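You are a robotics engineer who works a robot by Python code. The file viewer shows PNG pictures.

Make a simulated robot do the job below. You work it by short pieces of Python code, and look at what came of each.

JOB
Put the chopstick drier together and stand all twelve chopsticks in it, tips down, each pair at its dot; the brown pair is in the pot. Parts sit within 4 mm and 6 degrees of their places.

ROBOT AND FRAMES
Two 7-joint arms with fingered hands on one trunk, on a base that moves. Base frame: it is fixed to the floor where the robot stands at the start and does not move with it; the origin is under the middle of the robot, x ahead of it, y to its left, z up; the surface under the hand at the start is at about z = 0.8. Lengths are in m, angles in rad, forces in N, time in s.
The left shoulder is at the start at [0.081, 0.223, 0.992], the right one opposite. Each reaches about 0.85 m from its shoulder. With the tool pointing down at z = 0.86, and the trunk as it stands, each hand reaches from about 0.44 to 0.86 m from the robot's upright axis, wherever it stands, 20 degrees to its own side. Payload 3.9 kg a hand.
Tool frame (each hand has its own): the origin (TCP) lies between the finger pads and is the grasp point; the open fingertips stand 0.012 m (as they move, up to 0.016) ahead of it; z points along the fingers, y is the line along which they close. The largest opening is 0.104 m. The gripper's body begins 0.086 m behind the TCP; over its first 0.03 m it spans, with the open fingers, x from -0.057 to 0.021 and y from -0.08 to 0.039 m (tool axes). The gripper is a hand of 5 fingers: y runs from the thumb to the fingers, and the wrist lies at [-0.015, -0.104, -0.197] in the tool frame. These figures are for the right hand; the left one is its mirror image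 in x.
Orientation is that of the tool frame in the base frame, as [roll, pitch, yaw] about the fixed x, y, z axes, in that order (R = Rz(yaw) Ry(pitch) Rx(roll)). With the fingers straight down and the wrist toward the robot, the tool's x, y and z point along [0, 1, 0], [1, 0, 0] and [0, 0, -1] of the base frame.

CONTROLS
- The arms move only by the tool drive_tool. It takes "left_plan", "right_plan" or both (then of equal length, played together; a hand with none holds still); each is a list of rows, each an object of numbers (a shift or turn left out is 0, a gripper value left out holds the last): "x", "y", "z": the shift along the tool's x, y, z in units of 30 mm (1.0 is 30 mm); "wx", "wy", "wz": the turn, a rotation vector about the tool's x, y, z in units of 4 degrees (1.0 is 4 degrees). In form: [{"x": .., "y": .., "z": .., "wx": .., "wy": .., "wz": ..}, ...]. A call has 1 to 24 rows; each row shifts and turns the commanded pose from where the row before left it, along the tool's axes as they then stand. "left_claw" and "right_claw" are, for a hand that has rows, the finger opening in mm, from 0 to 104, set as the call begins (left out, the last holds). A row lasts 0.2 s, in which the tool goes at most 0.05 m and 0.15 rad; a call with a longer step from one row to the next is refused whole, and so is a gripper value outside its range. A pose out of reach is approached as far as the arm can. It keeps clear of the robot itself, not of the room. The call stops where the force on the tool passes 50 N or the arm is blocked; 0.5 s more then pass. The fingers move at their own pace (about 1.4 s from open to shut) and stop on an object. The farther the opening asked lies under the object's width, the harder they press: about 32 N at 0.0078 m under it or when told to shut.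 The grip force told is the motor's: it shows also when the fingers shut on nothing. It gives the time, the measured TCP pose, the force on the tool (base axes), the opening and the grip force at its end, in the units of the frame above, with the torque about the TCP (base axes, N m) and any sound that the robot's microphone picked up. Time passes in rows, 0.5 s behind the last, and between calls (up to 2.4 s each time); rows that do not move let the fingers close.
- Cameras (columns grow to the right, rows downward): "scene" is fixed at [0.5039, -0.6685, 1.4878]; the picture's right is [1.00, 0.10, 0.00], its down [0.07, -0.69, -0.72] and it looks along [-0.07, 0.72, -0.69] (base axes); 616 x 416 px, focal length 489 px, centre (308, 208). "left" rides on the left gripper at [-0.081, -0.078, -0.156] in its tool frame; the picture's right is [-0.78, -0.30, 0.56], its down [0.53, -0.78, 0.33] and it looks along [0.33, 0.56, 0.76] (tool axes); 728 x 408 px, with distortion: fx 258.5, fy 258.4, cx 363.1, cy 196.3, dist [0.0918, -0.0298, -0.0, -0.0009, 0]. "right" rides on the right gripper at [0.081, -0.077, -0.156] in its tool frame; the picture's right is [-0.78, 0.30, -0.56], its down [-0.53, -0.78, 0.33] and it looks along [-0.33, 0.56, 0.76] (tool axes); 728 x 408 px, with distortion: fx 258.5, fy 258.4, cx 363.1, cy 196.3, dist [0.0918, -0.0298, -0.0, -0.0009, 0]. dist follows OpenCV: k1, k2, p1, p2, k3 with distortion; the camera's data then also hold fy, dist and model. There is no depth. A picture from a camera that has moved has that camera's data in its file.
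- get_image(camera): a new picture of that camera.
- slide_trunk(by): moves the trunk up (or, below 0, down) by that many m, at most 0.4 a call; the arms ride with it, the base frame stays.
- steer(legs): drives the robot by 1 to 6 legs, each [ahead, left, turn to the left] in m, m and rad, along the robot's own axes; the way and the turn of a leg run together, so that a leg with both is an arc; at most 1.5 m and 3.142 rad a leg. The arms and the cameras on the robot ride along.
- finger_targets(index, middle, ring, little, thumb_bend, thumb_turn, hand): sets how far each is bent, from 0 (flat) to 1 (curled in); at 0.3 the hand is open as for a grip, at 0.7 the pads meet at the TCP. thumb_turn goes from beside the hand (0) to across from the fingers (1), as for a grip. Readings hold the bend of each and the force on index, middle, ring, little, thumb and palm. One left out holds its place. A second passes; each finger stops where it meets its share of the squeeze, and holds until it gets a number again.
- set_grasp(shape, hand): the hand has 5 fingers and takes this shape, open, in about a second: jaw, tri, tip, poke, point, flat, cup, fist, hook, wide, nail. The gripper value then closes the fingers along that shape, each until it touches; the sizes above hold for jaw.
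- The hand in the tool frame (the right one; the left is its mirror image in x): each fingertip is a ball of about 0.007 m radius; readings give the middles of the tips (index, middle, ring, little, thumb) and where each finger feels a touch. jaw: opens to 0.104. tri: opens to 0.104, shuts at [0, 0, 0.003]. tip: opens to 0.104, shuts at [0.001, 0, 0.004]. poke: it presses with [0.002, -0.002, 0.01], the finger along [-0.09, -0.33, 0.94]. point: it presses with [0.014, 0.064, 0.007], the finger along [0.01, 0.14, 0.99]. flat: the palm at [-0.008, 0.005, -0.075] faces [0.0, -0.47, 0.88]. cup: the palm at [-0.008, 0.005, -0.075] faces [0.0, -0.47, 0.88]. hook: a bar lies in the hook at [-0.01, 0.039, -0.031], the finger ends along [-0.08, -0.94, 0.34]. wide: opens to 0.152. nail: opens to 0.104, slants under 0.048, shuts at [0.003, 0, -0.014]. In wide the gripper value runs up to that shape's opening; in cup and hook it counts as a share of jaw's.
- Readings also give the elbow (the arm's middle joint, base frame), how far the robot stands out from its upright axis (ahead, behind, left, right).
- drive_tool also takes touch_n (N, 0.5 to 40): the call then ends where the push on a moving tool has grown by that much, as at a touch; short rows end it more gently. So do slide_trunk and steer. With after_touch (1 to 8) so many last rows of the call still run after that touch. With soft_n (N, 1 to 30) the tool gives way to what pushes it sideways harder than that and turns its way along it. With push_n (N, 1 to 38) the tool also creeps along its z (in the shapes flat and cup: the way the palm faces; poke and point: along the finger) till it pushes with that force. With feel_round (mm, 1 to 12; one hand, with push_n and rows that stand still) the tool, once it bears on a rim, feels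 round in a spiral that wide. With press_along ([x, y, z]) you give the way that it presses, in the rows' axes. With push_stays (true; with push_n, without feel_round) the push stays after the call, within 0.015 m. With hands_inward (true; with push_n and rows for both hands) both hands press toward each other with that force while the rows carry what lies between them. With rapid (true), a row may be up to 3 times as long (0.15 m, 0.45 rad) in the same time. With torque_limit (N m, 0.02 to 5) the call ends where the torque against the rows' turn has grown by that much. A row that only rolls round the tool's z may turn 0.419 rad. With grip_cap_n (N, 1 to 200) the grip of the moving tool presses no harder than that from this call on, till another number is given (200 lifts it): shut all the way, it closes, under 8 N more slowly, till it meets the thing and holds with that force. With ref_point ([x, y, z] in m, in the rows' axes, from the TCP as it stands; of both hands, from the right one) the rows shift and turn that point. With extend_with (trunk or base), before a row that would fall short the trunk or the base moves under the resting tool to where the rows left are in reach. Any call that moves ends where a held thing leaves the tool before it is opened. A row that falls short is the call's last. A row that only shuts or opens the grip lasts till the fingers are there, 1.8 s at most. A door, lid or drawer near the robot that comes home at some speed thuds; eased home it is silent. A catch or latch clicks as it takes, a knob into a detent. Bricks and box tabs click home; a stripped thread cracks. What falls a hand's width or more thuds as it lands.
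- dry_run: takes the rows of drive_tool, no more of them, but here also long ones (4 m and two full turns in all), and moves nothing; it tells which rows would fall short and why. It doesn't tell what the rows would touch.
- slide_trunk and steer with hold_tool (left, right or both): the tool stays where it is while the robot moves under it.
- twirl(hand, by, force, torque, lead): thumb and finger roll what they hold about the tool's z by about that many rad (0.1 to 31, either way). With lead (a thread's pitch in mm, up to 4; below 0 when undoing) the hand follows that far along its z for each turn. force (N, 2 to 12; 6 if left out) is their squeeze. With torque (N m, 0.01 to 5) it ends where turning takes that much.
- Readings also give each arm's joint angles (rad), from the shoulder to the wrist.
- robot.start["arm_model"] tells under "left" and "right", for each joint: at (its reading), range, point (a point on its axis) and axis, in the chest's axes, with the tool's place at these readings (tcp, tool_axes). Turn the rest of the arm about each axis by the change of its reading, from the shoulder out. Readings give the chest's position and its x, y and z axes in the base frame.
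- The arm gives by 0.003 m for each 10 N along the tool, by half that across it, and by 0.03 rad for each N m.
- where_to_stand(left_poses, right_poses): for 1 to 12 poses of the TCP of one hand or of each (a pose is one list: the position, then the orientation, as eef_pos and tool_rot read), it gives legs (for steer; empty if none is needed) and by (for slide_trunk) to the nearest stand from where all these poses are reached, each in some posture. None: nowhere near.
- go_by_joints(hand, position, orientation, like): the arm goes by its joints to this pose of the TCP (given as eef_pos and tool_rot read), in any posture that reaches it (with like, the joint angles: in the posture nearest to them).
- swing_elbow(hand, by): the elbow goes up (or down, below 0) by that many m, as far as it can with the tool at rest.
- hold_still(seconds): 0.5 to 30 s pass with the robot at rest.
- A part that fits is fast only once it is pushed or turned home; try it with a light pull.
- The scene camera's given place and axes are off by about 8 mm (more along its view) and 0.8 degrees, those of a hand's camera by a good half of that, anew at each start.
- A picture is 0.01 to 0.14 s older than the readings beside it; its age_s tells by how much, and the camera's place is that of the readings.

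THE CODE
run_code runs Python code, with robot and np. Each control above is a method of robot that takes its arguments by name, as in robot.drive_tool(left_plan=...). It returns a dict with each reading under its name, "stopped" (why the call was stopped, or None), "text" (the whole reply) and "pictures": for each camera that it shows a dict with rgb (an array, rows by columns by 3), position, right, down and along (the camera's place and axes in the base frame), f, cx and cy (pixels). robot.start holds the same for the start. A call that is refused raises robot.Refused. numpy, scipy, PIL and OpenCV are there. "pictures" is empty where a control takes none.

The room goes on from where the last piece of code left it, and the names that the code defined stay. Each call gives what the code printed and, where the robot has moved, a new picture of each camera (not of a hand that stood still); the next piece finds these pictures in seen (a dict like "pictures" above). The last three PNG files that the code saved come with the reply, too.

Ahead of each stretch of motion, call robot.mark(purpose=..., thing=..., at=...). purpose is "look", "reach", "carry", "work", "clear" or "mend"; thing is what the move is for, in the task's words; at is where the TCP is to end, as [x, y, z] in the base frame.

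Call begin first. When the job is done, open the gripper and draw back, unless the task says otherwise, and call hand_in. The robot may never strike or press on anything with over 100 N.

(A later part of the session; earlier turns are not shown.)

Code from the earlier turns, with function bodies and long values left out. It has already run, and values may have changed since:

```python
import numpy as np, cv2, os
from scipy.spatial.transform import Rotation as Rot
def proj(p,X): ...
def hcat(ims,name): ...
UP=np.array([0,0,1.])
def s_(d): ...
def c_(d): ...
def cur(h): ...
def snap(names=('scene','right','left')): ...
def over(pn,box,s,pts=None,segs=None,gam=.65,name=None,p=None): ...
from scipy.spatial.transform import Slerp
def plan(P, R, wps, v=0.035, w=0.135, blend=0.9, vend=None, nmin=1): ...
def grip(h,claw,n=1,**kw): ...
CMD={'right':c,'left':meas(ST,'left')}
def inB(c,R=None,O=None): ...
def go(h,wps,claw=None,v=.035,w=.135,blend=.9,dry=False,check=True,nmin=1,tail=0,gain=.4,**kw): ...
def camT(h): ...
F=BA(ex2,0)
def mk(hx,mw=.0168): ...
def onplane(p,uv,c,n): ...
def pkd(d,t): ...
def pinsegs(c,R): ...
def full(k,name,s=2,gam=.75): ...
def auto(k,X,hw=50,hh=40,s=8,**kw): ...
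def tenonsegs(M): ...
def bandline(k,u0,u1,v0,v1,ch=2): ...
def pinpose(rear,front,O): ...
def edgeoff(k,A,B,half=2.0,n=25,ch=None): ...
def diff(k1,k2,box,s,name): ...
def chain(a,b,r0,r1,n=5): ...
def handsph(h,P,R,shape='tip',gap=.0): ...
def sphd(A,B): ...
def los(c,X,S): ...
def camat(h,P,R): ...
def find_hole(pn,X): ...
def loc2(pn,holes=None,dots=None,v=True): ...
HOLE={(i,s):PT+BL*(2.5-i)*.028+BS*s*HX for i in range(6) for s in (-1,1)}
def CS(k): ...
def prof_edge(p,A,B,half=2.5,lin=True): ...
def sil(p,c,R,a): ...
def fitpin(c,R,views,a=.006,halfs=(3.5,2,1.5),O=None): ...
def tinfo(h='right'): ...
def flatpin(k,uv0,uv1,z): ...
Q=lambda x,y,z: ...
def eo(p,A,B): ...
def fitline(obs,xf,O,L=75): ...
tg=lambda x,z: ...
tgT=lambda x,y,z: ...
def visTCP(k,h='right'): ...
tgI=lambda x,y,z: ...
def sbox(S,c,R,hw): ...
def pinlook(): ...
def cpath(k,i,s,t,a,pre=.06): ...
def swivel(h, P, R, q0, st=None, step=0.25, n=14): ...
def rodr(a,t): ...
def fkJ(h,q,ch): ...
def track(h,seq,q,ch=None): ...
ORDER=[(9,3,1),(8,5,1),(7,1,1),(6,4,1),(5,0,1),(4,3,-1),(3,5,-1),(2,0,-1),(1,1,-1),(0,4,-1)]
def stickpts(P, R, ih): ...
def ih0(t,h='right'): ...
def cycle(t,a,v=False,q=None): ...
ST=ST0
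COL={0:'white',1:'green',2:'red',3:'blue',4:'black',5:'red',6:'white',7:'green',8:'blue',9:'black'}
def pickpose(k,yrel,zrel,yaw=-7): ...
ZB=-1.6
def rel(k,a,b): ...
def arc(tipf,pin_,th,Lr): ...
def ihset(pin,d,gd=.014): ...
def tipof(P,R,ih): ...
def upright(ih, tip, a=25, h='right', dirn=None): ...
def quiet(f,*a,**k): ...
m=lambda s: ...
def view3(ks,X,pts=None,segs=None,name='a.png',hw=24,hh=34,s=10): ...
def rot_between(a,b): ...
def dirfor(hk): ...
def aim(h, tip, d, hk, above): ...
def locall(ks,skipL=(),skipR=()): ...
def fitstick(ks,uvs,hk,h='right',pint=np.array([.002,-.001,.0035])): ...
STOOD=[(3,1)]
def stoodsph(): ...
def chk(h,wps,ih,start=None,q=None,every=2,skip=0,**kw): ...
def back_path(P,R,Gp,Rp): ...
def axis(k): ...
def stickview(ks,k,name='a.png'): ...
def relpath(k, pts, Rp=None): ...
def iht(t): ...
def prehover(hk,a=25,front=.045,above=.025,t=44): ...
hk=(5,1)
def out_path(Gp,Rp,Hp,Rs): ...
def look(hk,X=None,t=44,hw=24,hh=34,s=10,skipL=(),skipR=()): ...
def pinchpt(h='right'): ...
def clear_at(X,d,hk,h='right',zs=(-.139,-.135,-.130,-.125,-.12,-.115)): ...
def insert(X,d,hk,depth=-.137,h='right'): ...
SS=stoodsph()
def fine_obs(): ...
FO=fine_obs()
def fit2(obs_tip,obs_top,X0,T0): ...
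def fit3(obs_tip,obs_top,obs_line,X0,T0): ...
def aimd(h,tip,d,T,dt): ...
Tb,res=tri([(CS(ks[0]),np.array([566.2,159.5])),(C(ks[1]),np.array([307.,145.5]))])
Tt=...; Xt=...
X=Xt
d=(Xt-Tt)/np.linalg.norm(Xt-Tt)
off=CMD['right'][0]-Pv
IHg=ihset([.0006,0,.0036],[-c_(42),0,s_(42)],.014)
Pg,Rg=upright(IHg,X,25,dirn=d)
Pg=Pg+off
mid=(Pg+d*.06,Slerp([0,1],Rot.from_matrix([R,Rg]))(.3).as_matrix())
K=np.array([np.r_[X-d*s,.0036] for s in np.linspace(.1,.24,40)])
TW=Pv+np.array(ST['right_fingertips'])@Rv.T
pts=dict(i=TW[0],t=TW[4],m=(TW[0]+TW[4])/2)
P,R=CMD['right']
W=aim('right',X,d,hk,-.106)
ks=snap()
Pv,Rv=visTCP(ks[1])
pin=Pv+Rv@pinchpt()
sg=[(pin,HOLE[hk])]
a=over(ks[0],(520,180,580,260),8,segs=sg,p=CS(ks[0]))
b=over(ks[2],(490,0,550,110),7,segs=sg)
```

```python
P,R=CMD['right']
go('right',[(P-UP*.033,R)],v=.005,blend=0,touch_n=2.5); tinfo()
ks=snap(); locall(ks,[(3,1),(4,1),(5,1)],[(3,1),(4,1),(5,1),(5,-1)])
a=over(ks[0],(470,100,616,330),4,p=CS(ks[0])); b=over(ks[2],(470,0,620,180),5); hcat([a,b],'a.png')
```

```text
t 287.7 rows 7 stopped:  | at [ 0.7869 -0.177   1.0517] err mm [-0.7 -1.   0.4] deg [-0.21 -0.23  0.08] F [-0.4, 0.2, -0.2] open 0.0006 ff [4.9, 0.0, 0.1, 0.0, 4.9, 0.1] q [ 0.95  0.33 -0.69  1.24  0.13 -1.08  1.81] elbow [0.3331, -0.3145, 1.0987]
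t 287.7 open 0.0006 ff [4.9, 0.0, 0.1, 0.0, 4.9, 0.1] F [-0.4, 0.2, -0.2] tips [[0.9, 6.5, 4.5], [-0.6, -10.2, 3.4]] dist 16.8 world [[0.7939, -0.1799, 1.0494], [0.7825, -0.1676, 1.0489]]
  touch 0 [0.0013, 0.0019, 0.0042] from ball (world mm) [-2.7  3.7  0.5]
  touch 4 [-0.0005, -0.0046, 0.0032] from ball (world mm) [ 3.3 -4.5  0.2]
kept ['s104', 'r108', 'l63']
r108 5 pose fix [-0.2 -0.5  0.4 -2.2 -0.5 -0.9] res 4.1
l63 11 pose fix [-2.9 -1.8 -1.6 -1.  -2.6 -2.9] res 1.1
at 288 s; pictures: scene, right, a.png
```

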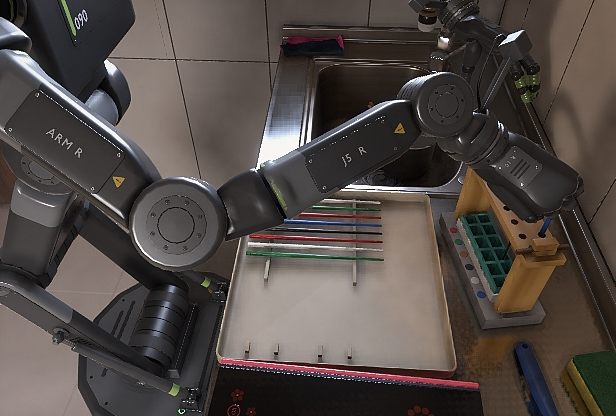

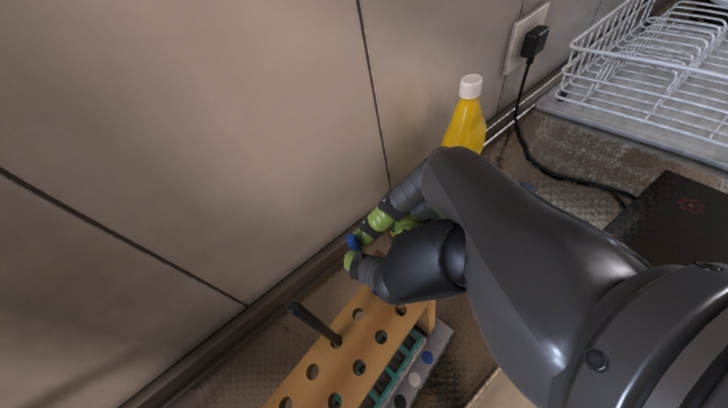

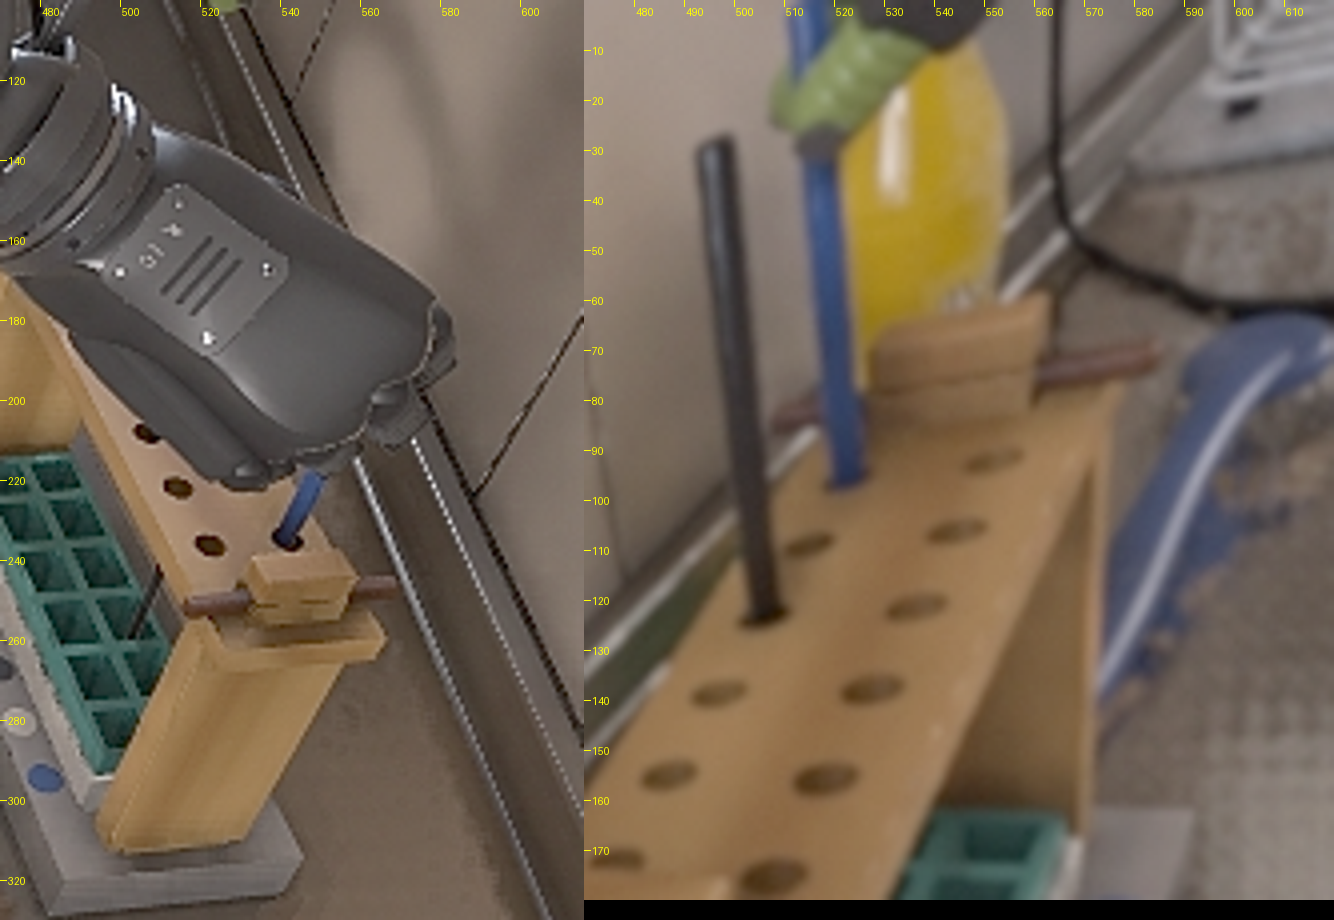

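```python
def release_and_next(k,name,hk_done,hov=19,yrel=9.5):
    P,R=CMD['right']
    robot.mark(purpose='clear',thing=name+' chopstick',at=P.tolist())
    grip('right',15,n=1); STOOD.append(hk_done)
    Gp,Rp=pickpose(k,yrel,hov+ZB+1.5)
    wps=back_path(P,R,Gp,Rp); chk('right',wps,None,v=.047,w=.146,blend=.8,every=40,skip=2)
    robot.mark(purpose='reach',thing=COL[k]+' chopstick',at=pickpose(k,4.5,ZB)[0].tolist())
    go('right',wps,v=.047,w=.146,blend=.8)
    ks=snap(); tinfo(); stickview(ks,k)
    locall([ks[2]],STOOD); b=over(ks[2],(440,0,620,200),4); c=over(ks[0],(440,120,600,330),4,p=CS(ks[0])); hcat([c,b],'b.png'); return ks
ks=release_and_next(7,'blue',(5,1))
```

```text
t 289.3 stopped: None open 0.0152 grip 0.0 ff [0.1, 0.0, 0.0, 0.0, 0.0, 0.0] F [0.0, -0.7, -0.3] 
  tips [[0.0013, 0.0147, 0.0033], [-0.0067, -0.0034, -0.0479], [0.0, -0.0163, 0.0033]] {}
0 [ 0.785 -0.178  1.059] tip None [ 0.96  0.33 -0.69  1.25  0.14 -1.09  1.8 ] el [ 0.34 -0.32  1.1 ] e 0.000
22 [ 0.357 -0.131  0.84 ] tip None [ 0.53  1.05 -1.55  2.24 -0.29 -0.6   0.2 ] el [ 0.16 -0.5   1.11] e 0.000
rows 23 maxstep 0.17 err 0.000 {'hand-tray': -0.0, 'hand-hob': 0.164, 'hand-drier': 0.074, 'hand-tenL': 0.158, 'hand-tenR': 0.056, 'hand-other': 0.219, 'hand-stood': 0.02}
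t 295.1 rows 23 stopped:  | at [ 0.3565 -0.129   0.842 ] err mm [-0.1  2.1  1.5] deg [ 0.14  0.28 -0.17] F [-0.1, -0.6, -0.2] open 0.0152 ff [0.0, 0.1, 0.1, 0.0, 0.0, 0.0] q [ 0.55  1.05 -1.57  2.24 -0.28 -0.61  0.2 ] elbow [0.1614, -0.4972, 1.1137]
kept ['s105', 'r109', 'l64']
t 295.1 open 0.0152 ff [0.0, 0.1, 0.1, 0.0, 0.0, 0.0] F [-0.1, -0.6, -0.2] tips [[1.3, 14.7, 3.3], [0.0, -16.3, 3.3]] dist 31.0 world [[0.3589, -0.1144, 0.8387], [0.3572, -0.1454, 0.8394]]
s105 (225, 218, 285, 290) 10
r109 (284, 193, 384, 283) 8
index rel (along,left,up) [15.7 12.3 21.9] thumb [ 12.8 -18.6  22.6] CMD-cur [ 0.1 -1.2 -0.9]
l64 13 pose fix [-3.2 -2.4 -2.3 -0.9 -2.6 -2.9] res 8.0
at 295 s; pictures: scene, right, a.png, b.png
```

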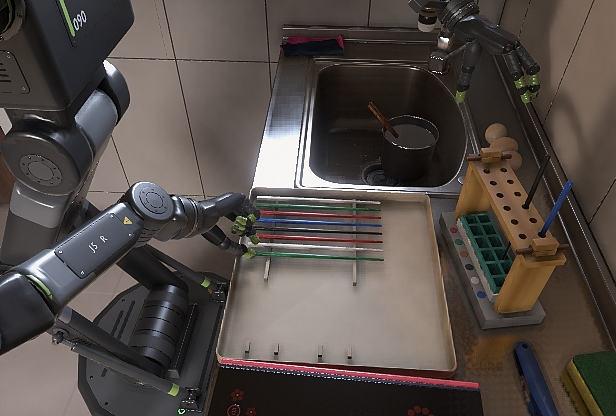

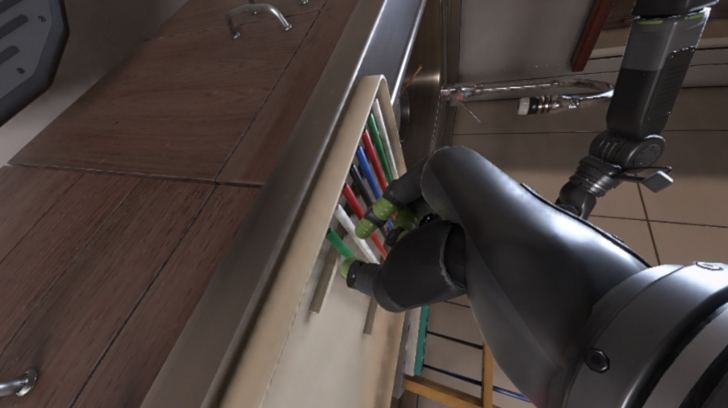

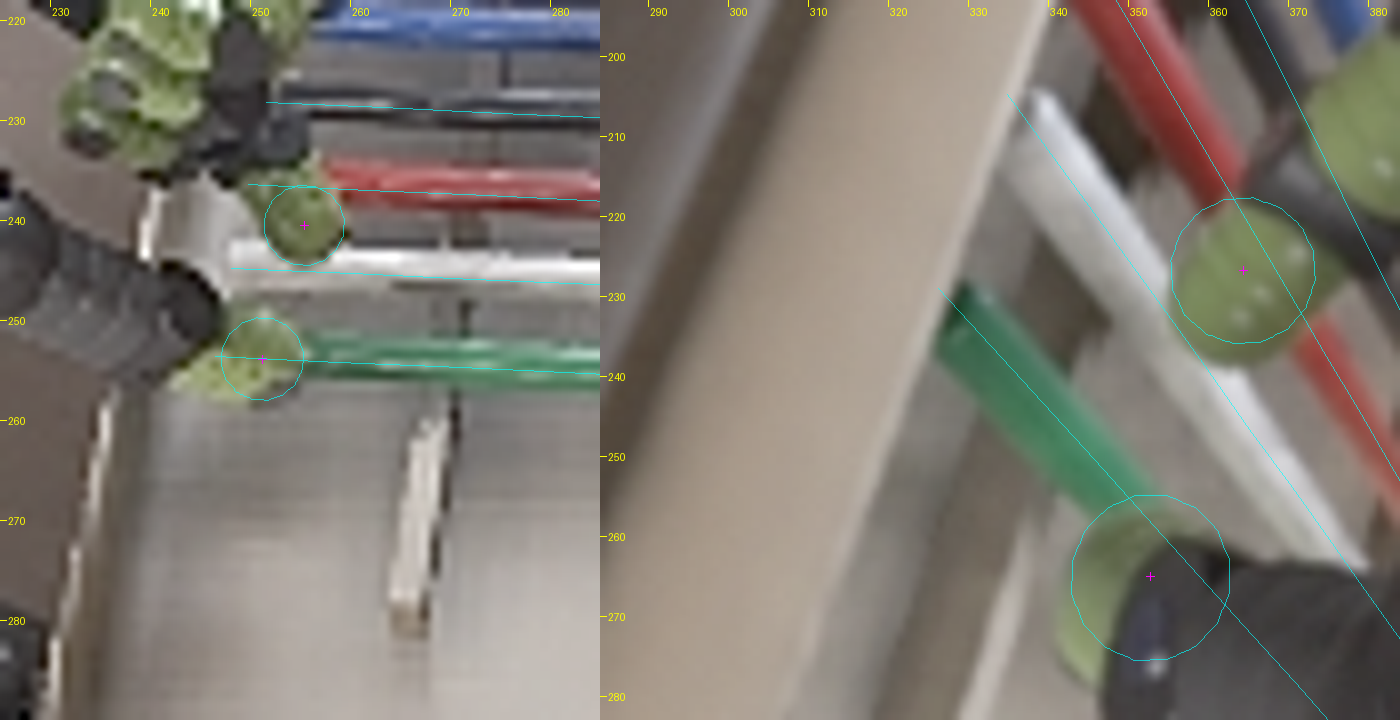

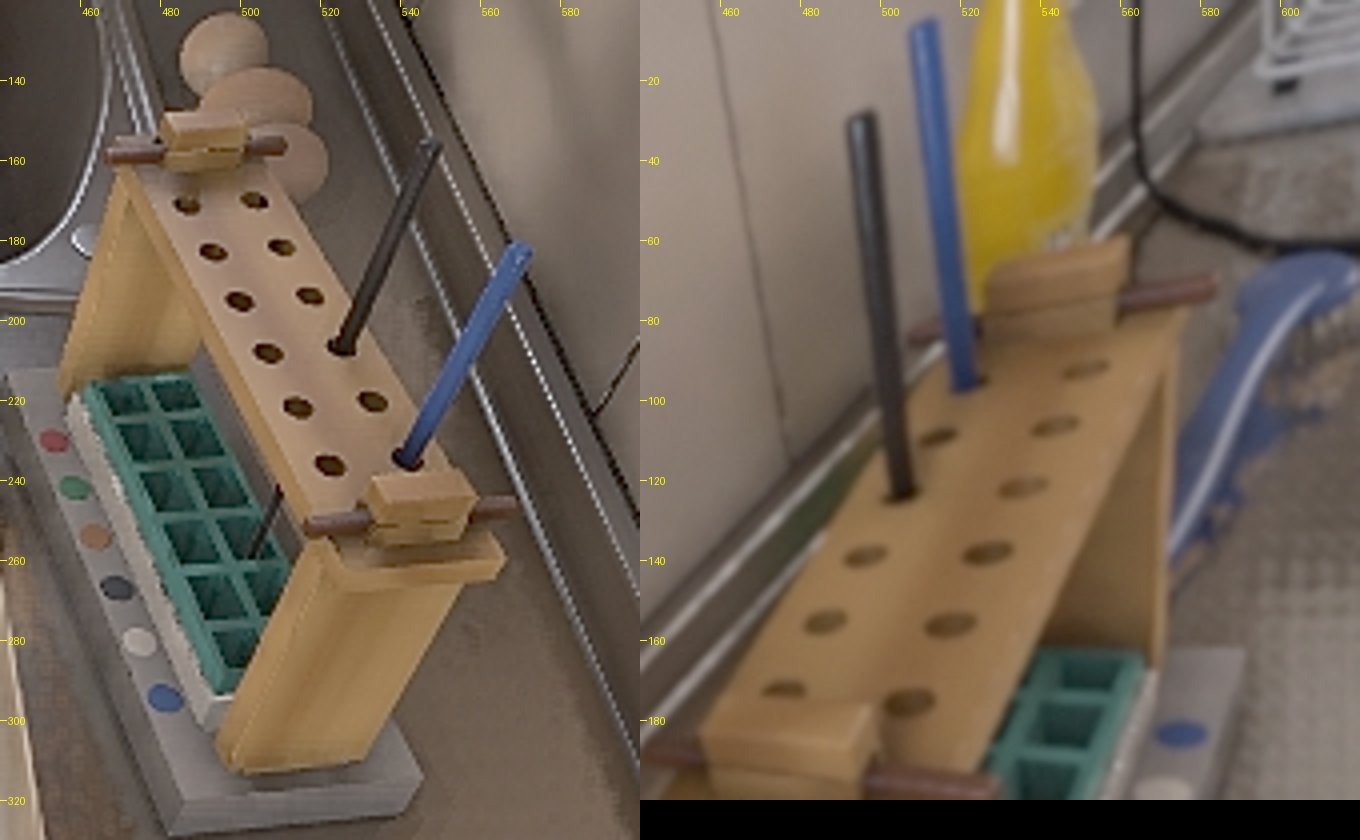

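```python
print(visTCP(ks[1])[0]-cur('right')[0], [ (visTCP(k)[0]).round(4) for k in ('r93','r109')])
def stick_center(p,k,s0=.022,s1=.05,n=6,half=.009):
    # measured sideways offset (mm, along the picture-plane normal) of stick k from its model line
    img=np.asarray(p['rgb']).astype(np.float32); A,B=axis(k); d=(B-A)/np.linalg.norm(B-A); out=[]
    for s in np.linspace(s0,s1,n):
        X=A+d*s; v=X-p['position']; nn=np.cross(d,v); nn/=np.linalg.norm(nn); g=np.arange(-half,half,.00025)
        uv=proj(p,X+g[:,None]*nn).astype(np.float32)-.5; a=cv2.remap(img,uv[None,:,0],uv[None,:,1],cv2.INTER_LINEAR)[0]; out.append(a)
    return g,np.mean(out,0),nn
import matplotlib; matplotlib.use('Agg')
```

```text
[-0.0013 -0.0023 -0.0002] [array([ 0.354 , -0.15  ,  0.8365]), array([ 0.3552, -0.1313,  0.8418])]
Traceback (most recent call last):
  File "code213", line 9, in <module>
    import matplotlib; matplotlib.use('Agg')
    ^^^^^^^^^^^^^^^^^
ModuleNotFoundError: No module named 'matplotlib'
at 295 s; pictures: none, as the robot has not moved
```

```python
IXC=np.array([.001,.0148,.0037])
def idx_est(kr):
    Pm,Rm=cur('right'); Pv,Rv=visTCP(kr); return (Pm+Pv+CMD['right'][0])/3+Rm@IXC
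def relpath(k,pts,I):
    A,B=axis(k); d=(B-A)/np.linalg.norm(B-A); M=np.array([d,np.cross(UP,d),UP]).T; print('index now',(M.T@(I-A)*1000).round(1))
    P,R=CMD['right']; return [(P+(A+M@np.array(p[:3])/1000-I),R,p[3]) for p in pts]
def pick(k,kr,dy=0,dz=0):
    wps=relpath(k,[(15,9.3,6.3,.007),(15,3.3,5.2,.004),(15,4.3,0,.004)],idx_est(kr)+np.array([0,dy,dz])/1000)
    go('right',wps,blend=.35)
    grip('right',0,n=2,grip_cap_n=10); tinfo()
    ks=snap(['scene','right']); stickview(ks,k); over(ks[0],(235,190,400,300),6,name='b.png',segs=[axis(j) for j in range(max(0,k-2),k+1)]); return ks
ks=pick(7,ks[1])
```

```text
index now [15.7 11.2 21.4]
t 296.6 rows 6 stopped:  | at [ 0.3564 -0.1364  0.8212] err mm [0.3 0.7 1.5] deg [ 0.07  0.06 -0.04] F [-0.5, 0.5, -0.6] open 0.0151 ff [0.0, 0.0, 0.0, 0.0, 0.0, 0.1] q [ 0.5   1.04 -1.55  2.18 -0.35 -0.56  0.24] elbow [0.1578, -0.4964, 1.1079]
t 298.2 stopped: None open 0.0028 grip 10.0 ff [9.0, 0.1, 0.1, 0.0, 9.4, 0.0] F [0.3, -0.3, 0.5] 
  tips [[0.0018, 0.0078, 0.0036], [-0.0078, -0.0044, -0.0542], [0.0001, -0.0086, 0.0024]] {'right_touch': [[0.0013, 0.0039, 0.0039], None, None, None, [0.0012, -0.0026, 0.0028]]}
t 298.2 open 0.0028 ff [9.0, 0.1, 0.1, 0.0, 9.4, 0.0] F [0.3, -0.3, 0.5] tips [[1.8, 7.8, 3.6], [0.1, -8.6, 2.4]] dist 16.5 world [[0.3579, -0.1277, 0.8158], [0.357, -0.1441, 0.8178]]
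  touch 0 [0.0013, 0.0039, 0.0039] from ball (world mm) [ 0.2 -3.9  0.1]
  touch 4 [0.0012, -0.0026, 0.0028] from ball (world mm) [-0.1  6.  -1. ]
kept ['s106', 'r110']
s106 (225, 218, 285, 290) 10
r110 (311, 190, 411, 280) 8
index rel (along,left,up) [14.2 -0.9 -1. ] thumb [ 12.7 -17.2   1. ] CMD-cur [-0.1 -1.4  0.6]
at 298 s; pictures: scene, right, a.png, b.png
```

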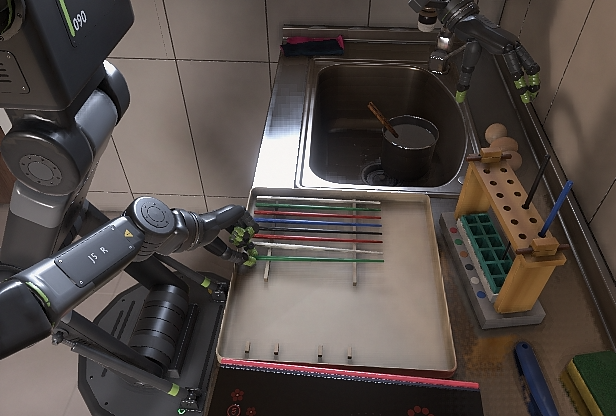

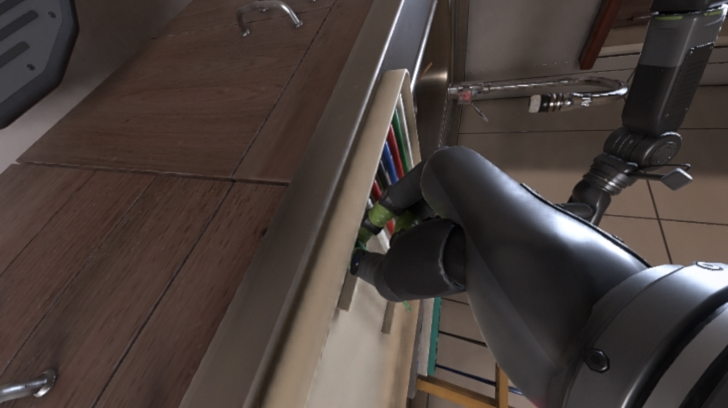

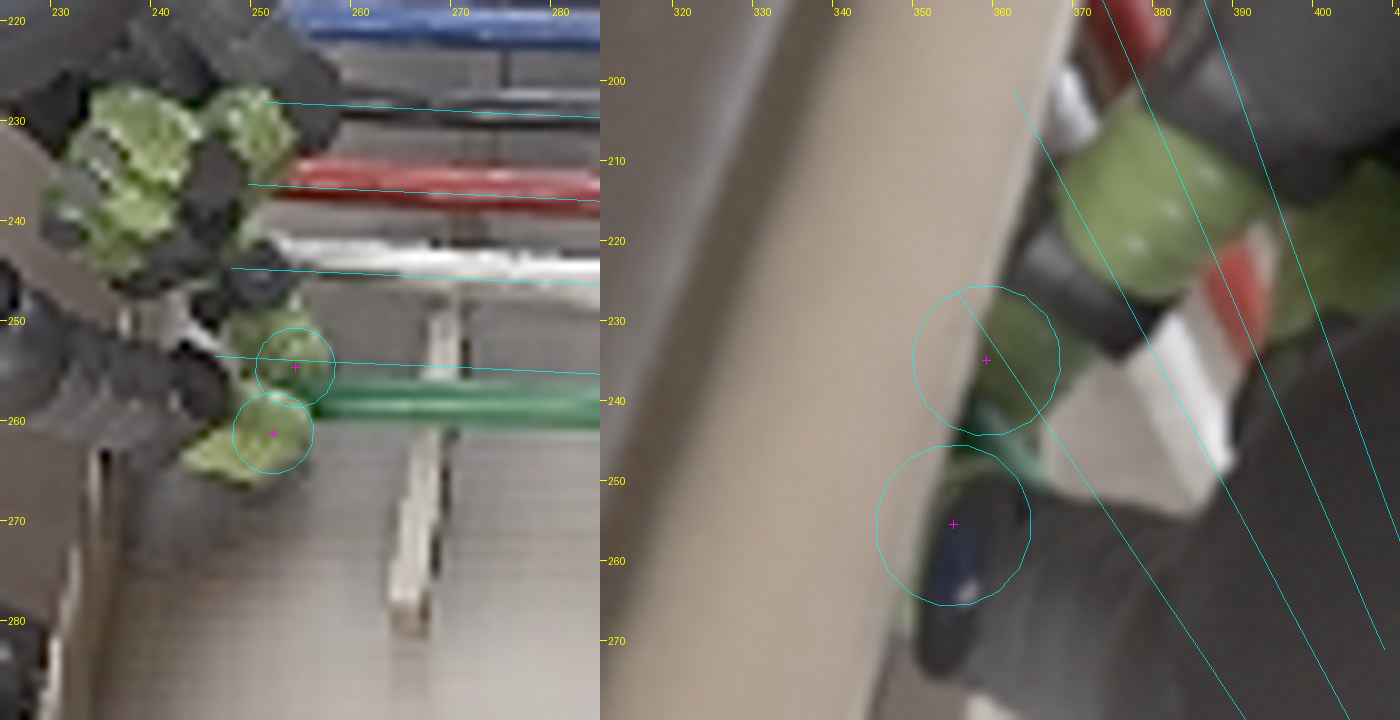

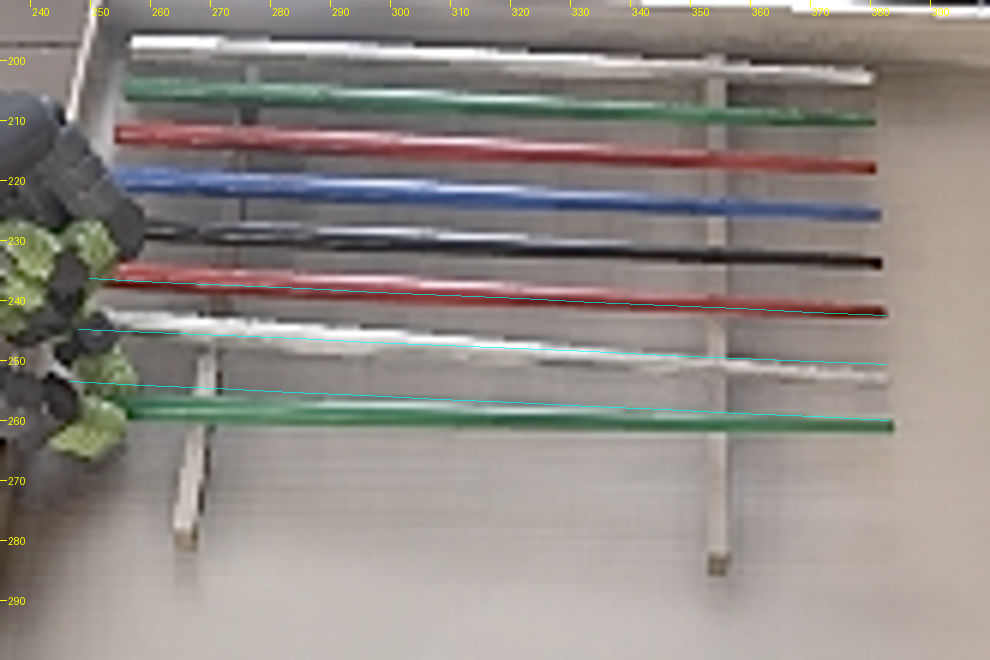

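```python
def carry(k,hk,front=.045,above=.03,a=25,t=43,run=True):
    Hp,Rs=prehover(hk,a=a,front=front,above=above,t=t); wps=out_path(*CMD['right'],Hp,Rs)
    chk('right',wps,iht(t),v=.047,w=.146,blend=.8,every=30); 
    if not run:
        chk('right',wps,iht(t+8),v=.047,w=.146,blend=.8,every=30); return
    robot.mark(purpose='carry',thing=COL[k]+' chopstick',at=(HOLE[hk]+UP*.088).tolist())
    go('right',wps,v=.047,w=.146,blend=.8)
    return look(hk,t=t,hw=30,hh=40,s=8)
hk=(1,1); carry(7,hk,run=False)
```

```text
0 [ 0.357 -0.137  0.825] tip [ 0.582 -0.16   0.809] [ 0.51  1.05 -1.55  2.18 -0.33 -0.56  0.24] el [ 0.16 -0.5   1.11] e 0.000
21 [ 0.718 -0.077  1.222] tip [ 0.72  -0.074  0.995] [ 1.17  0.16 -0.68  1.5   0.13 -1.63  1.8 ] el [ 0.38 -0.26  1.16] e 0.000
rows 22 maxstep 0.15 err 0.000 {'hand-tray': -0.015, 'hand-hob': 0.158, 'hand-drier': 0.223, 'hand-tenL': 0.208, 'hand-tenR': 0.234, 'hand-other': 0.18, 'hand-stood': 0.154, 'st-tray': -0.016, 'st-hob': 0.129, 'st-drier': 0.028, 'st-tenL': 0.049, 'st-tenR': 0.101, 'st-other': 0.152, 'st-wall': 0.2, 'st-stood': 0.062}
0 [ 0.357 -0.137  0.825] tip [ 0.578 -0.159  0.778] [ 0.51  1.05 -1.55  2.18 -0.33 -0.56  0.24] el [ 0.16 -0.5   1.11] e 0.000
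21 [ 0.718 -0.077  1.222] tip [ 0.746 -0.055  0.997] [ 1.17  0.16 -0.68  1.5   0.13 -1.63  1.8 ] el [ 0.38 -0.26  1.16] e 0.000
rows 22 maxstep 0.15 err 0.000 {'hand-tray': -0.015, 'hand-hob': 0.158, 'hand-drier': 0.223, 'hand-tenL': 0.208, 'hand-tenR': 0.234, 'hand-other': 0.18, 'hand-stood': 0.154, 'st-tray': -0.016, 'st-hob': 0.135, 'st-drier': 0.022, 'st-tenL': 0.037, 'st-tenR': 0.097, 'st-other': 0.128, 'st-wall': 0.174, 'st-stood': 0.06}
at 298 s; pictures: none, as the robot has not moved
```

```python
ks=carry(7,hk)
```

```text
0 [ 0.357 -0.137  0.825] tip [ 0.582 -0.16   0.809] [ 0.51  1.05 -1.55  2.18 -0.33 -0.56  0.24] el [ 0.16 -0.5   1.11] e 0.000
21 [ 0.718 -0.077  1.222] tip [ 0.72  -0.074  0.995] [ 1.17  0.16 -0.68  1.5   0.13 -1.63  1.8 ] el [ 0.38 -0.26  1.16] e 0.000
rows 22 maxstep 0.15 err 0.000 {'hand-tray': -0.015, 'hand-hob': 0.158, 'hand-drier': 0.223, 'hand-tenL': 0.208, 'hand-tenR': 0.234, 'hand-other': 0.18, 'hand-stood': 0.154, 'st-tray': -0.016, 'st-hob': 0.129, 'st-drier': 0.028, 'st-tenL': 0.049, 'st-tenR': 0.101, 'st-other': 0.152, 'st-wall': 0.2, 'st-stood': 0.062}
t 303.7 rows 22 stopped:  | at [ 0.7172 -0.0769  1.221 ] err mm [-0.6 -0.2 -1.2] deg [-0.14  0.06 -0.17] F [0.9, -0.8, -0.4] open 0.0028 ff [9.2, 0.0, 0.0, 0.0, 9.3, 0.1] q [ 1.17  0.17 -0.68  1.52  0.12 -1.64  1.8 ] elbow [0.3741, -0.2652, 1.1561]
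kept ['s107', 'r111', 'l65']
t 303.7 open 0.0028 ff [9.2, 0.0, 0.0, 0.0, 9.3, 0.1] F [0.9, -0.8, -0.4] tips [[1.8, 7.8, 3.6], [2.2, -8.7, 3.4]] dist 16.5 world [[0.7249, -0.0809, 1.2199], [0.7153, -0.0675, 1.2202]]
  touch 0 [0.0019, 0.0043, 0.0038] from ball (world mm) [-1.9  3.  -0.1]
  touch 4 [0.0023, -0.0033, 0.0025] from ball (world mm) [ 2.7 -4.7  0.7]
r111 10 pose fix [ 0.4  0.8  0.2 -0.2  0.2 -0.2] res 5.9
l65 9 pose fix [-2.6 -1.3 -1.1 -0.3 -3.6 -1.7] res 1.7
s107 (456, 130, 516, 210)
r111 (359, 287, 419, 367)
l65 (511, 88, 571, 168)
at 304 s; pictures: scene, right, a.png
```

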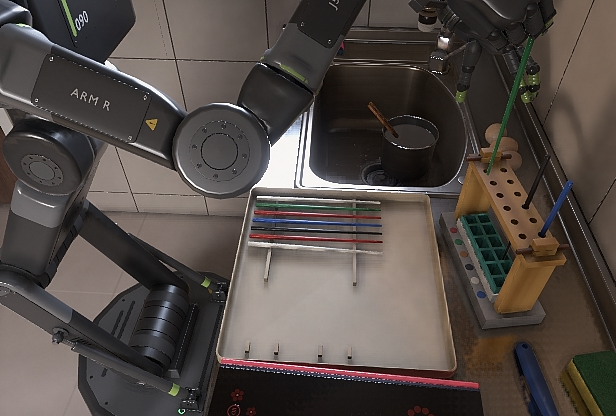

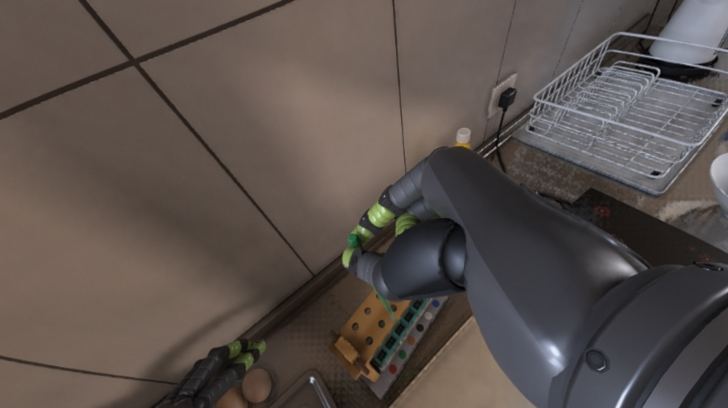

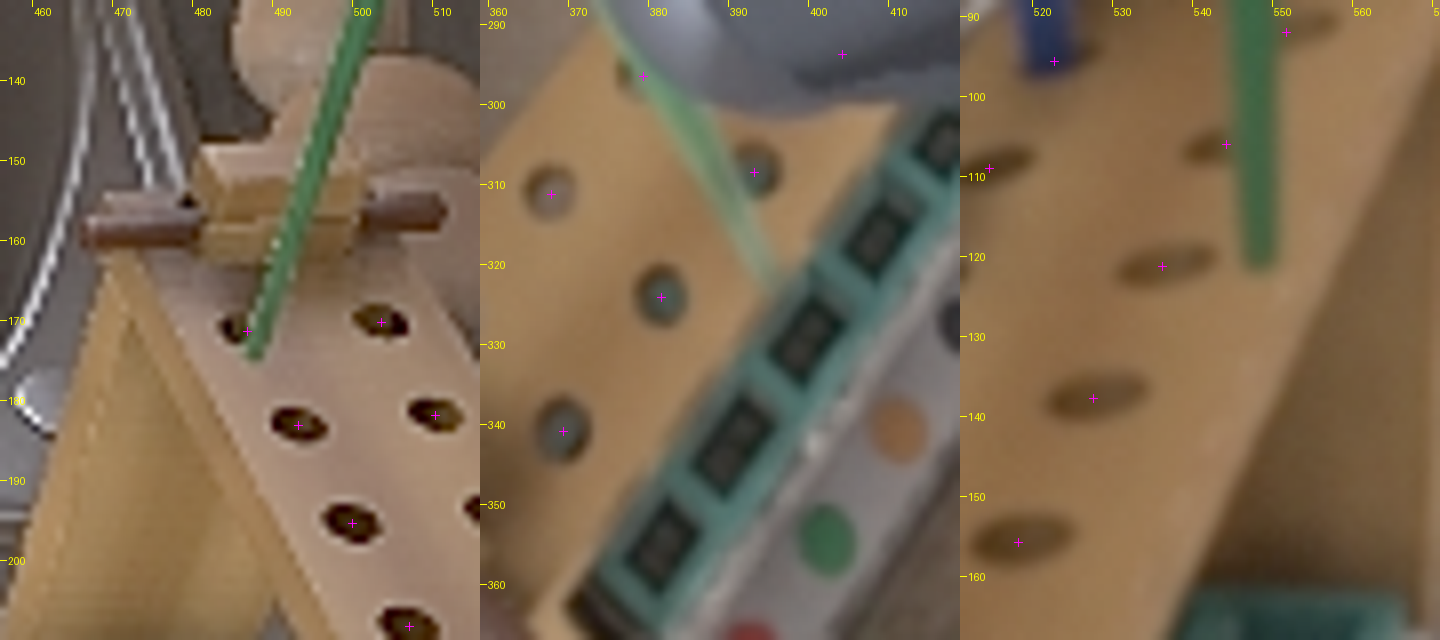

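```python
def approach(ks,uvs,hk,h='right',above=.004):
    X,d,L=fitstick(ks,uvs,hk,h=h,pint=pinchpt(h))
    W0=aim(h,X,d,hk,.02); W=aim(h,X,d,hk,above)
    go(h,[(*W0,.018),(*W,.005)],w=.04,blend=.5)
    return look(hk,X=HOLE[hk]+UP*.008,hw=20,hh=24,s=12)
ks=approach(ks,[(487.7,174.6),(395.8,323.2),(548.6,121.2)],hk)
```

```text
tip [-48.8 -10.5  28.9] res [-0.2 -0.1 -0.1 -0.3  0.1  0.1] pin [-45.   -1.  255.8] L 0.2271 in hand [-0.75   0.021  0.661] t 41.4
t 305.6 rows 7 stopped:  | at [ 0.7631 -0.0659  1.1972] err mm [-0.9  0.6  0.2] deg [0.07 0.05 0.07] F [0.3, 0.3, 0.1] open 0.0028 ff [9.3, 0.0, 0.0, 0.0, 9.3, 0.0] q [ 1.19  0.11 -0.69  1.3   0.12 -1.46  1.82] elbow [0.378, -0.2464, 1.1585]
kept ['s108', 'r112', 'l66']
t 305.6 open 0.0028 ff [9.3, 0.0, 0.0, 0.0, 9.3, 0.0] F [0.3, 0.3, 0.1] tips [[1.8, 7.8, 3.6], [2.2, -8.7, 3.4]] dist 16.5 world [[0.7708, -0.0699, 1.1959], [0.7612, -0.0565, 1.1968]]
  touch 0 [0.0021, 0.0042, 0.0034] from ball (world mm) [-2.1  2.9  0.5]
  touch 4 [0.0021, -0.0026, 0.0025] from ball (world mm) [ 3.  -5.4  0.4]
r112 11 pose fix [-0.1 -0.3 -0.7 -2.7 -0.4 -1. ] res 3.9
l66 11 pose fix [-2.1 -1.5 -3.2  0.1 -3.8 -1.9] res 3.1
s108 (491, 154, 531, 202)
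r112 (375, 297, 415, 345)
l66 (465, 124, 505, 172)
at 306 s; pictures: scene, right, a.png
```

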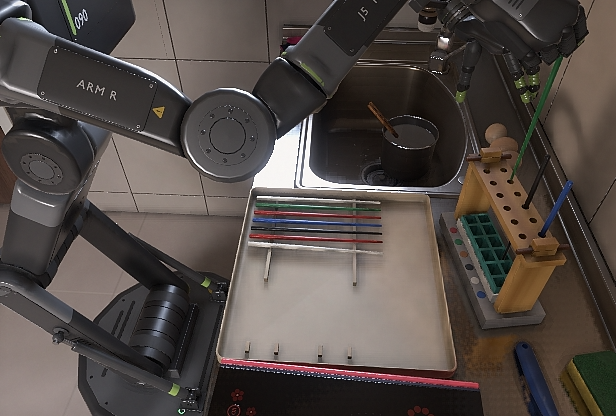

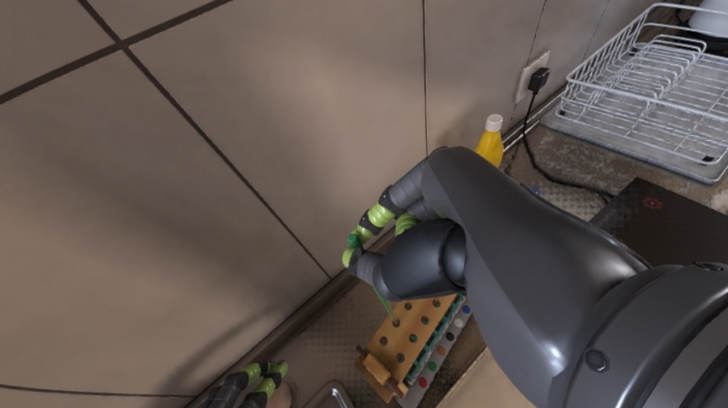

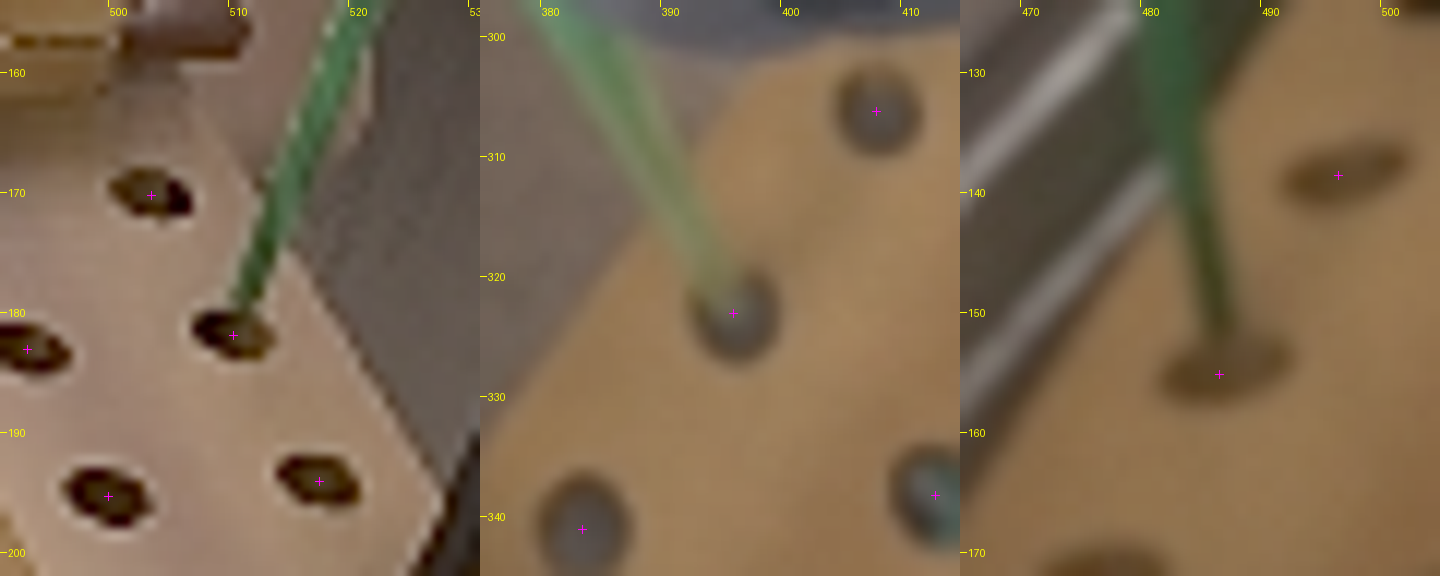

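```python
def insert(ks,uvs,hk,depth=-.1385,h='right'):
    X,d,L=fitstick(ks,uvs,hk,h=h,pint=pinchpt(h)); clear_at(X,d,hk,h)
    o=inB(X,O=HOLE[hk]); assert np.hypot(o[0],o[1])<3 and o[2]>1.5
    W1=aim(h,X,d,hk,min(.003,o[2]/1e3-.0005)); W2=aim(h,X,d,hk,-.009); W3=aim(h,X,d,hk,depth+.008); W4=aim(h,X,d,hk,depth)
    S=handsph(h,*W4,gap=.017); assert sphd(S,stoodsph())>.004
    r=go(h,[(*W1,.002),(*W2,.003)],w=.03,blend=.3,touch_n=2.0,gain=0)
    if not r['stopped'] and r[h+'_force'][2]<2:
        go(h,[(*W3,.018),(*W4,.007)],w=.04,blend=.7)
    ks=snap(); tinfo(h)
    a=over(ks[0],(440,110,600,330),4,p=CS(ks[0])); b=over(ks[2],(430,0,620,280),3) if h=='right' else full(ks[1],None,s=1); hcat([a,b],'a.png'); return ks
ks=insert(ks,[(510.8,180.3),(395.8,323.2),(486.9,152)],hk)
```

```text
tip [-0.7  0.2  4. ] res [-0.1 -0.3  0.4 -0.3 -0.1  0.2] pin [  1.7   0.  232.5] L 0.2285 in hand [-0.751  0.023  0.659] t 41.3
{-0.139: 4.2, -0.135: 7.1, -0.13: 10.3, -0.125: 13.1, -0.12: 15.9, -0.115: 17.9}
t 307.4 rows 6 stopped:  | at [ 0.7646 -0.0671  1.1832] err mm [ 0.3 -1.  -0.9] deg [0.07 0.02 0.04] F [1.1, -0.4, -0.2] open 0.0028 ff [9.3, 0.0, 0.0, 0.1, 9.3, 0.0] q [ 1.16  0.12 -0.69  1.3   0.1  -1.44  1.83] elbow [0.3753, -0.2518, 1.1544]
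t 309.6 rows 10 stopped:  | at [ 0.764  -0.066   1.0553] err mm [1.1 0.4 0.7] deg [0.07 0.02 0.04] F [0.0, 0.7, -0.1] open 0.0028 ff [9.1, 0.0, 0.0, 0.1, 9.4, 0.0] q [ 0.94  0.13 -0.74  1.27 -0.02 -1.22  1.94] elbow [0.3428, -0.2544, 1.0884]
kept ['s109', 'r113', 'l67']
t 309.6 open 0.0028 ff [9.1, 0.0, 0.0, 0.1, 9.4, 0.0] F [0.0, 0.7, -0.1] tips [[1.8, 7.8, 3.6], [2.2, -8.7, 3.4]] dist 16.5 world [[0.7717, -0.07, 1.054], [0.7621, -0.0566, 1.0549]]
  touch 0 [0.0015, 0.0038, 0.0044] from ball (world mm) [-2.1  3.5 -0.7]
  touch 4 [0.0022, -0.0038, 0.0028] from ball (world mm) [ 2.5 -4.2  0.3]
at 310 s; pictures: scene, right, a.png
```

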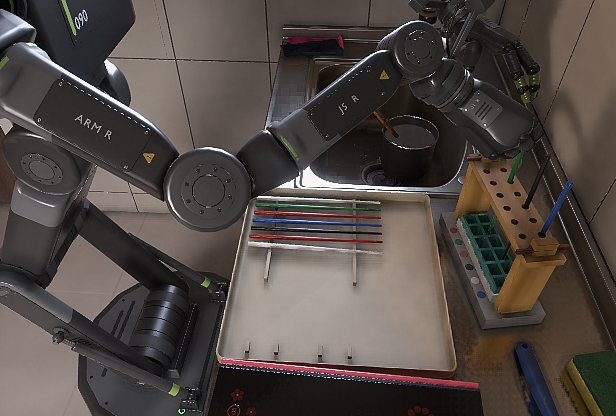

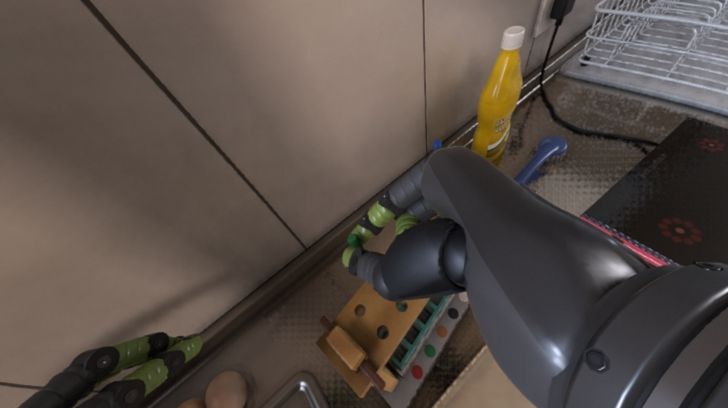

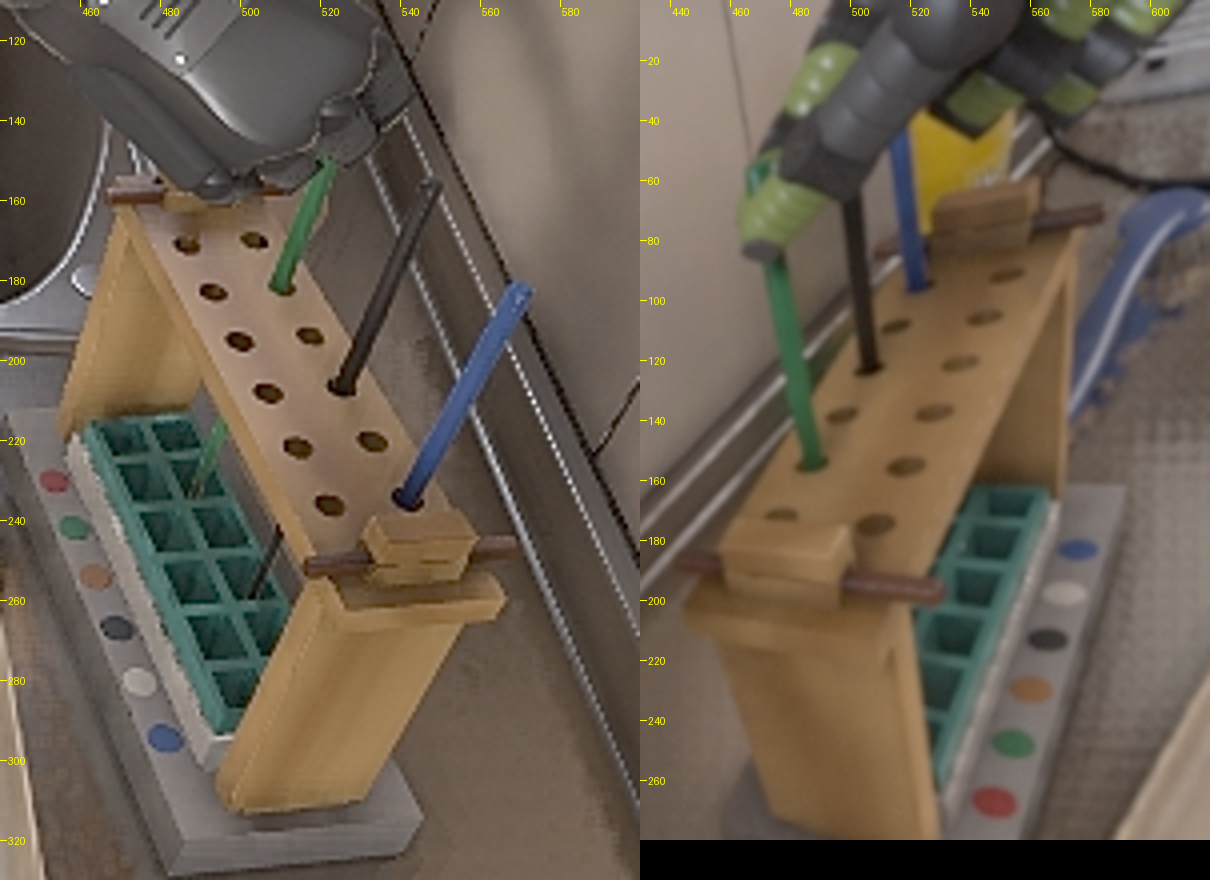

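```python
def trayview(k,n,name='a.png'):
    pts={f'{q}{j}':F[f'{q}{j}'] for q in('end','tip') for j in range(n+1)}
    a=over(k,(240,190,300,270),10,pts=pts); b=over(k,(345,190,395,270),10,pts=pts); hcat([a,b],name)
trayview(ks[0],6)
def stood_for(lst): return np.array([np.r_[HOLE[k]+UP*z,.004+.03*z] for k in lst for z in np.linspace(0,.097,21)])
def headings(hk,lst,h='right',As=(-20,-10,0,10,25,40),zs=(-.139,-.130,-.122),t=42):
    S0=stood_for(lst); ih=ihset([.002*(1 if h=='right' else -1),0,.0035],[-c_(t)*(1 if h=='right' else -1),.015,s_(t)],.012)
    for a in As: print(hk,a,[round(float(sphd(handsph(h,*upright(ih,HOLE[hk]+UP*z,a,h),gap=.017),S0))*1e3,1) for z in zs])
lst=[(3,1),(5,1),(1,1)]
for k,i,s in ORDER[3:]:
    headings((i,s),lst); lst.append((i,s))
```

```text
(4, 1) -20 [-10.8, -7.6, -0.3]
(4, 1) -10 [-8.8, -6.2, -0.8]
(4, 1) 0 [-5.8, -4.3, -1.1]
(4, 1) 10 [-8.3, -6.3, -0.7]
(4, 1) 25 [-12.0, -5.8, 0.6]
(4, 1) 40 [-6.9, -1.7, 3.3]
(0, 1) -20 [-0.7, -1.0, 1.0]
(0, 1) -10 [-2.4, -2.7, -0.5]
(0, 1) 0 [-5.8, -4.3, -1.1]
(0, 1) 10 [-8.3, -6.3, -0.7]
(0, 1) 25 [-12.0, -5.8, 0.6]
(0, 1) 40 [-6.9, -1.7, 3.3]
(3, -1) -20 [14.1, 13.8, 14.9]
(3, -1) -10 [16.7, 16.4, 17.5]
(3, -1) 0 [15.8, 15.5, 16.4]
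(3, -1) 10 [13.2, 12.9, 13.9]
(3, -1) 25 [10.0, 9.8, 11.0]
(3, -1) 40 [4.9, 6.0, 8.0]
(5, -1) -20 [4.6, 11.1, 12.9]
(5, -1) -10 [10.4, 14.1, 15.2]
(5, -1) 0 [16.1, 16.8, 17.8]
(5, -1) 10 [15.4, 15.1, 16.1]
(5, -1) 25 [11.3, 11.0, 12.1]
(5, -1) 40 [7.0, 6.7, 8.0]
(0, -1) -20 [14.1, 13.8, 14.9]
(0, -1) -10 [16.7, 16.4, 17.5]
(0, -1) 0 [15.8, 15.5, 16.4]
(0, -1) 10 [13.2, 12.9, 13.9]
(0, -1) 25 [10.0, 9.8, 11.0]
(0, -1) 40 [4.9, 6.0, 8.0]
(1, -1) -20 [-10.8, -7.6, -0.3]
(1, -1) -10 [-8.8, -6.2, -0.8]
(1, -1) 0 [-5.2, -3.4, -0.8]
(1, -1) 10 [-1.7, -2.0, 0.3]
(1, -1) 25 [1.6, 1.3, 3.2]
(1, -1) 40 [-2.1, 1.6, 4.8]
(4, -1) -20 [-10.8, -7.6, -0.3]
(4, -1) -10 [-8.8, -6.2, -0.8]
(4, -1) 0 [-5.8, -4.3, -1.1]
(4, -1) 10 [-8.3, -6.3, -0.7]
(4, -1) 25 [-12.0, -5.8, 0.6]
(4, -1) 40 [-6.9, -1.7, 3.3]
at 310 s; pictures: a.png
```

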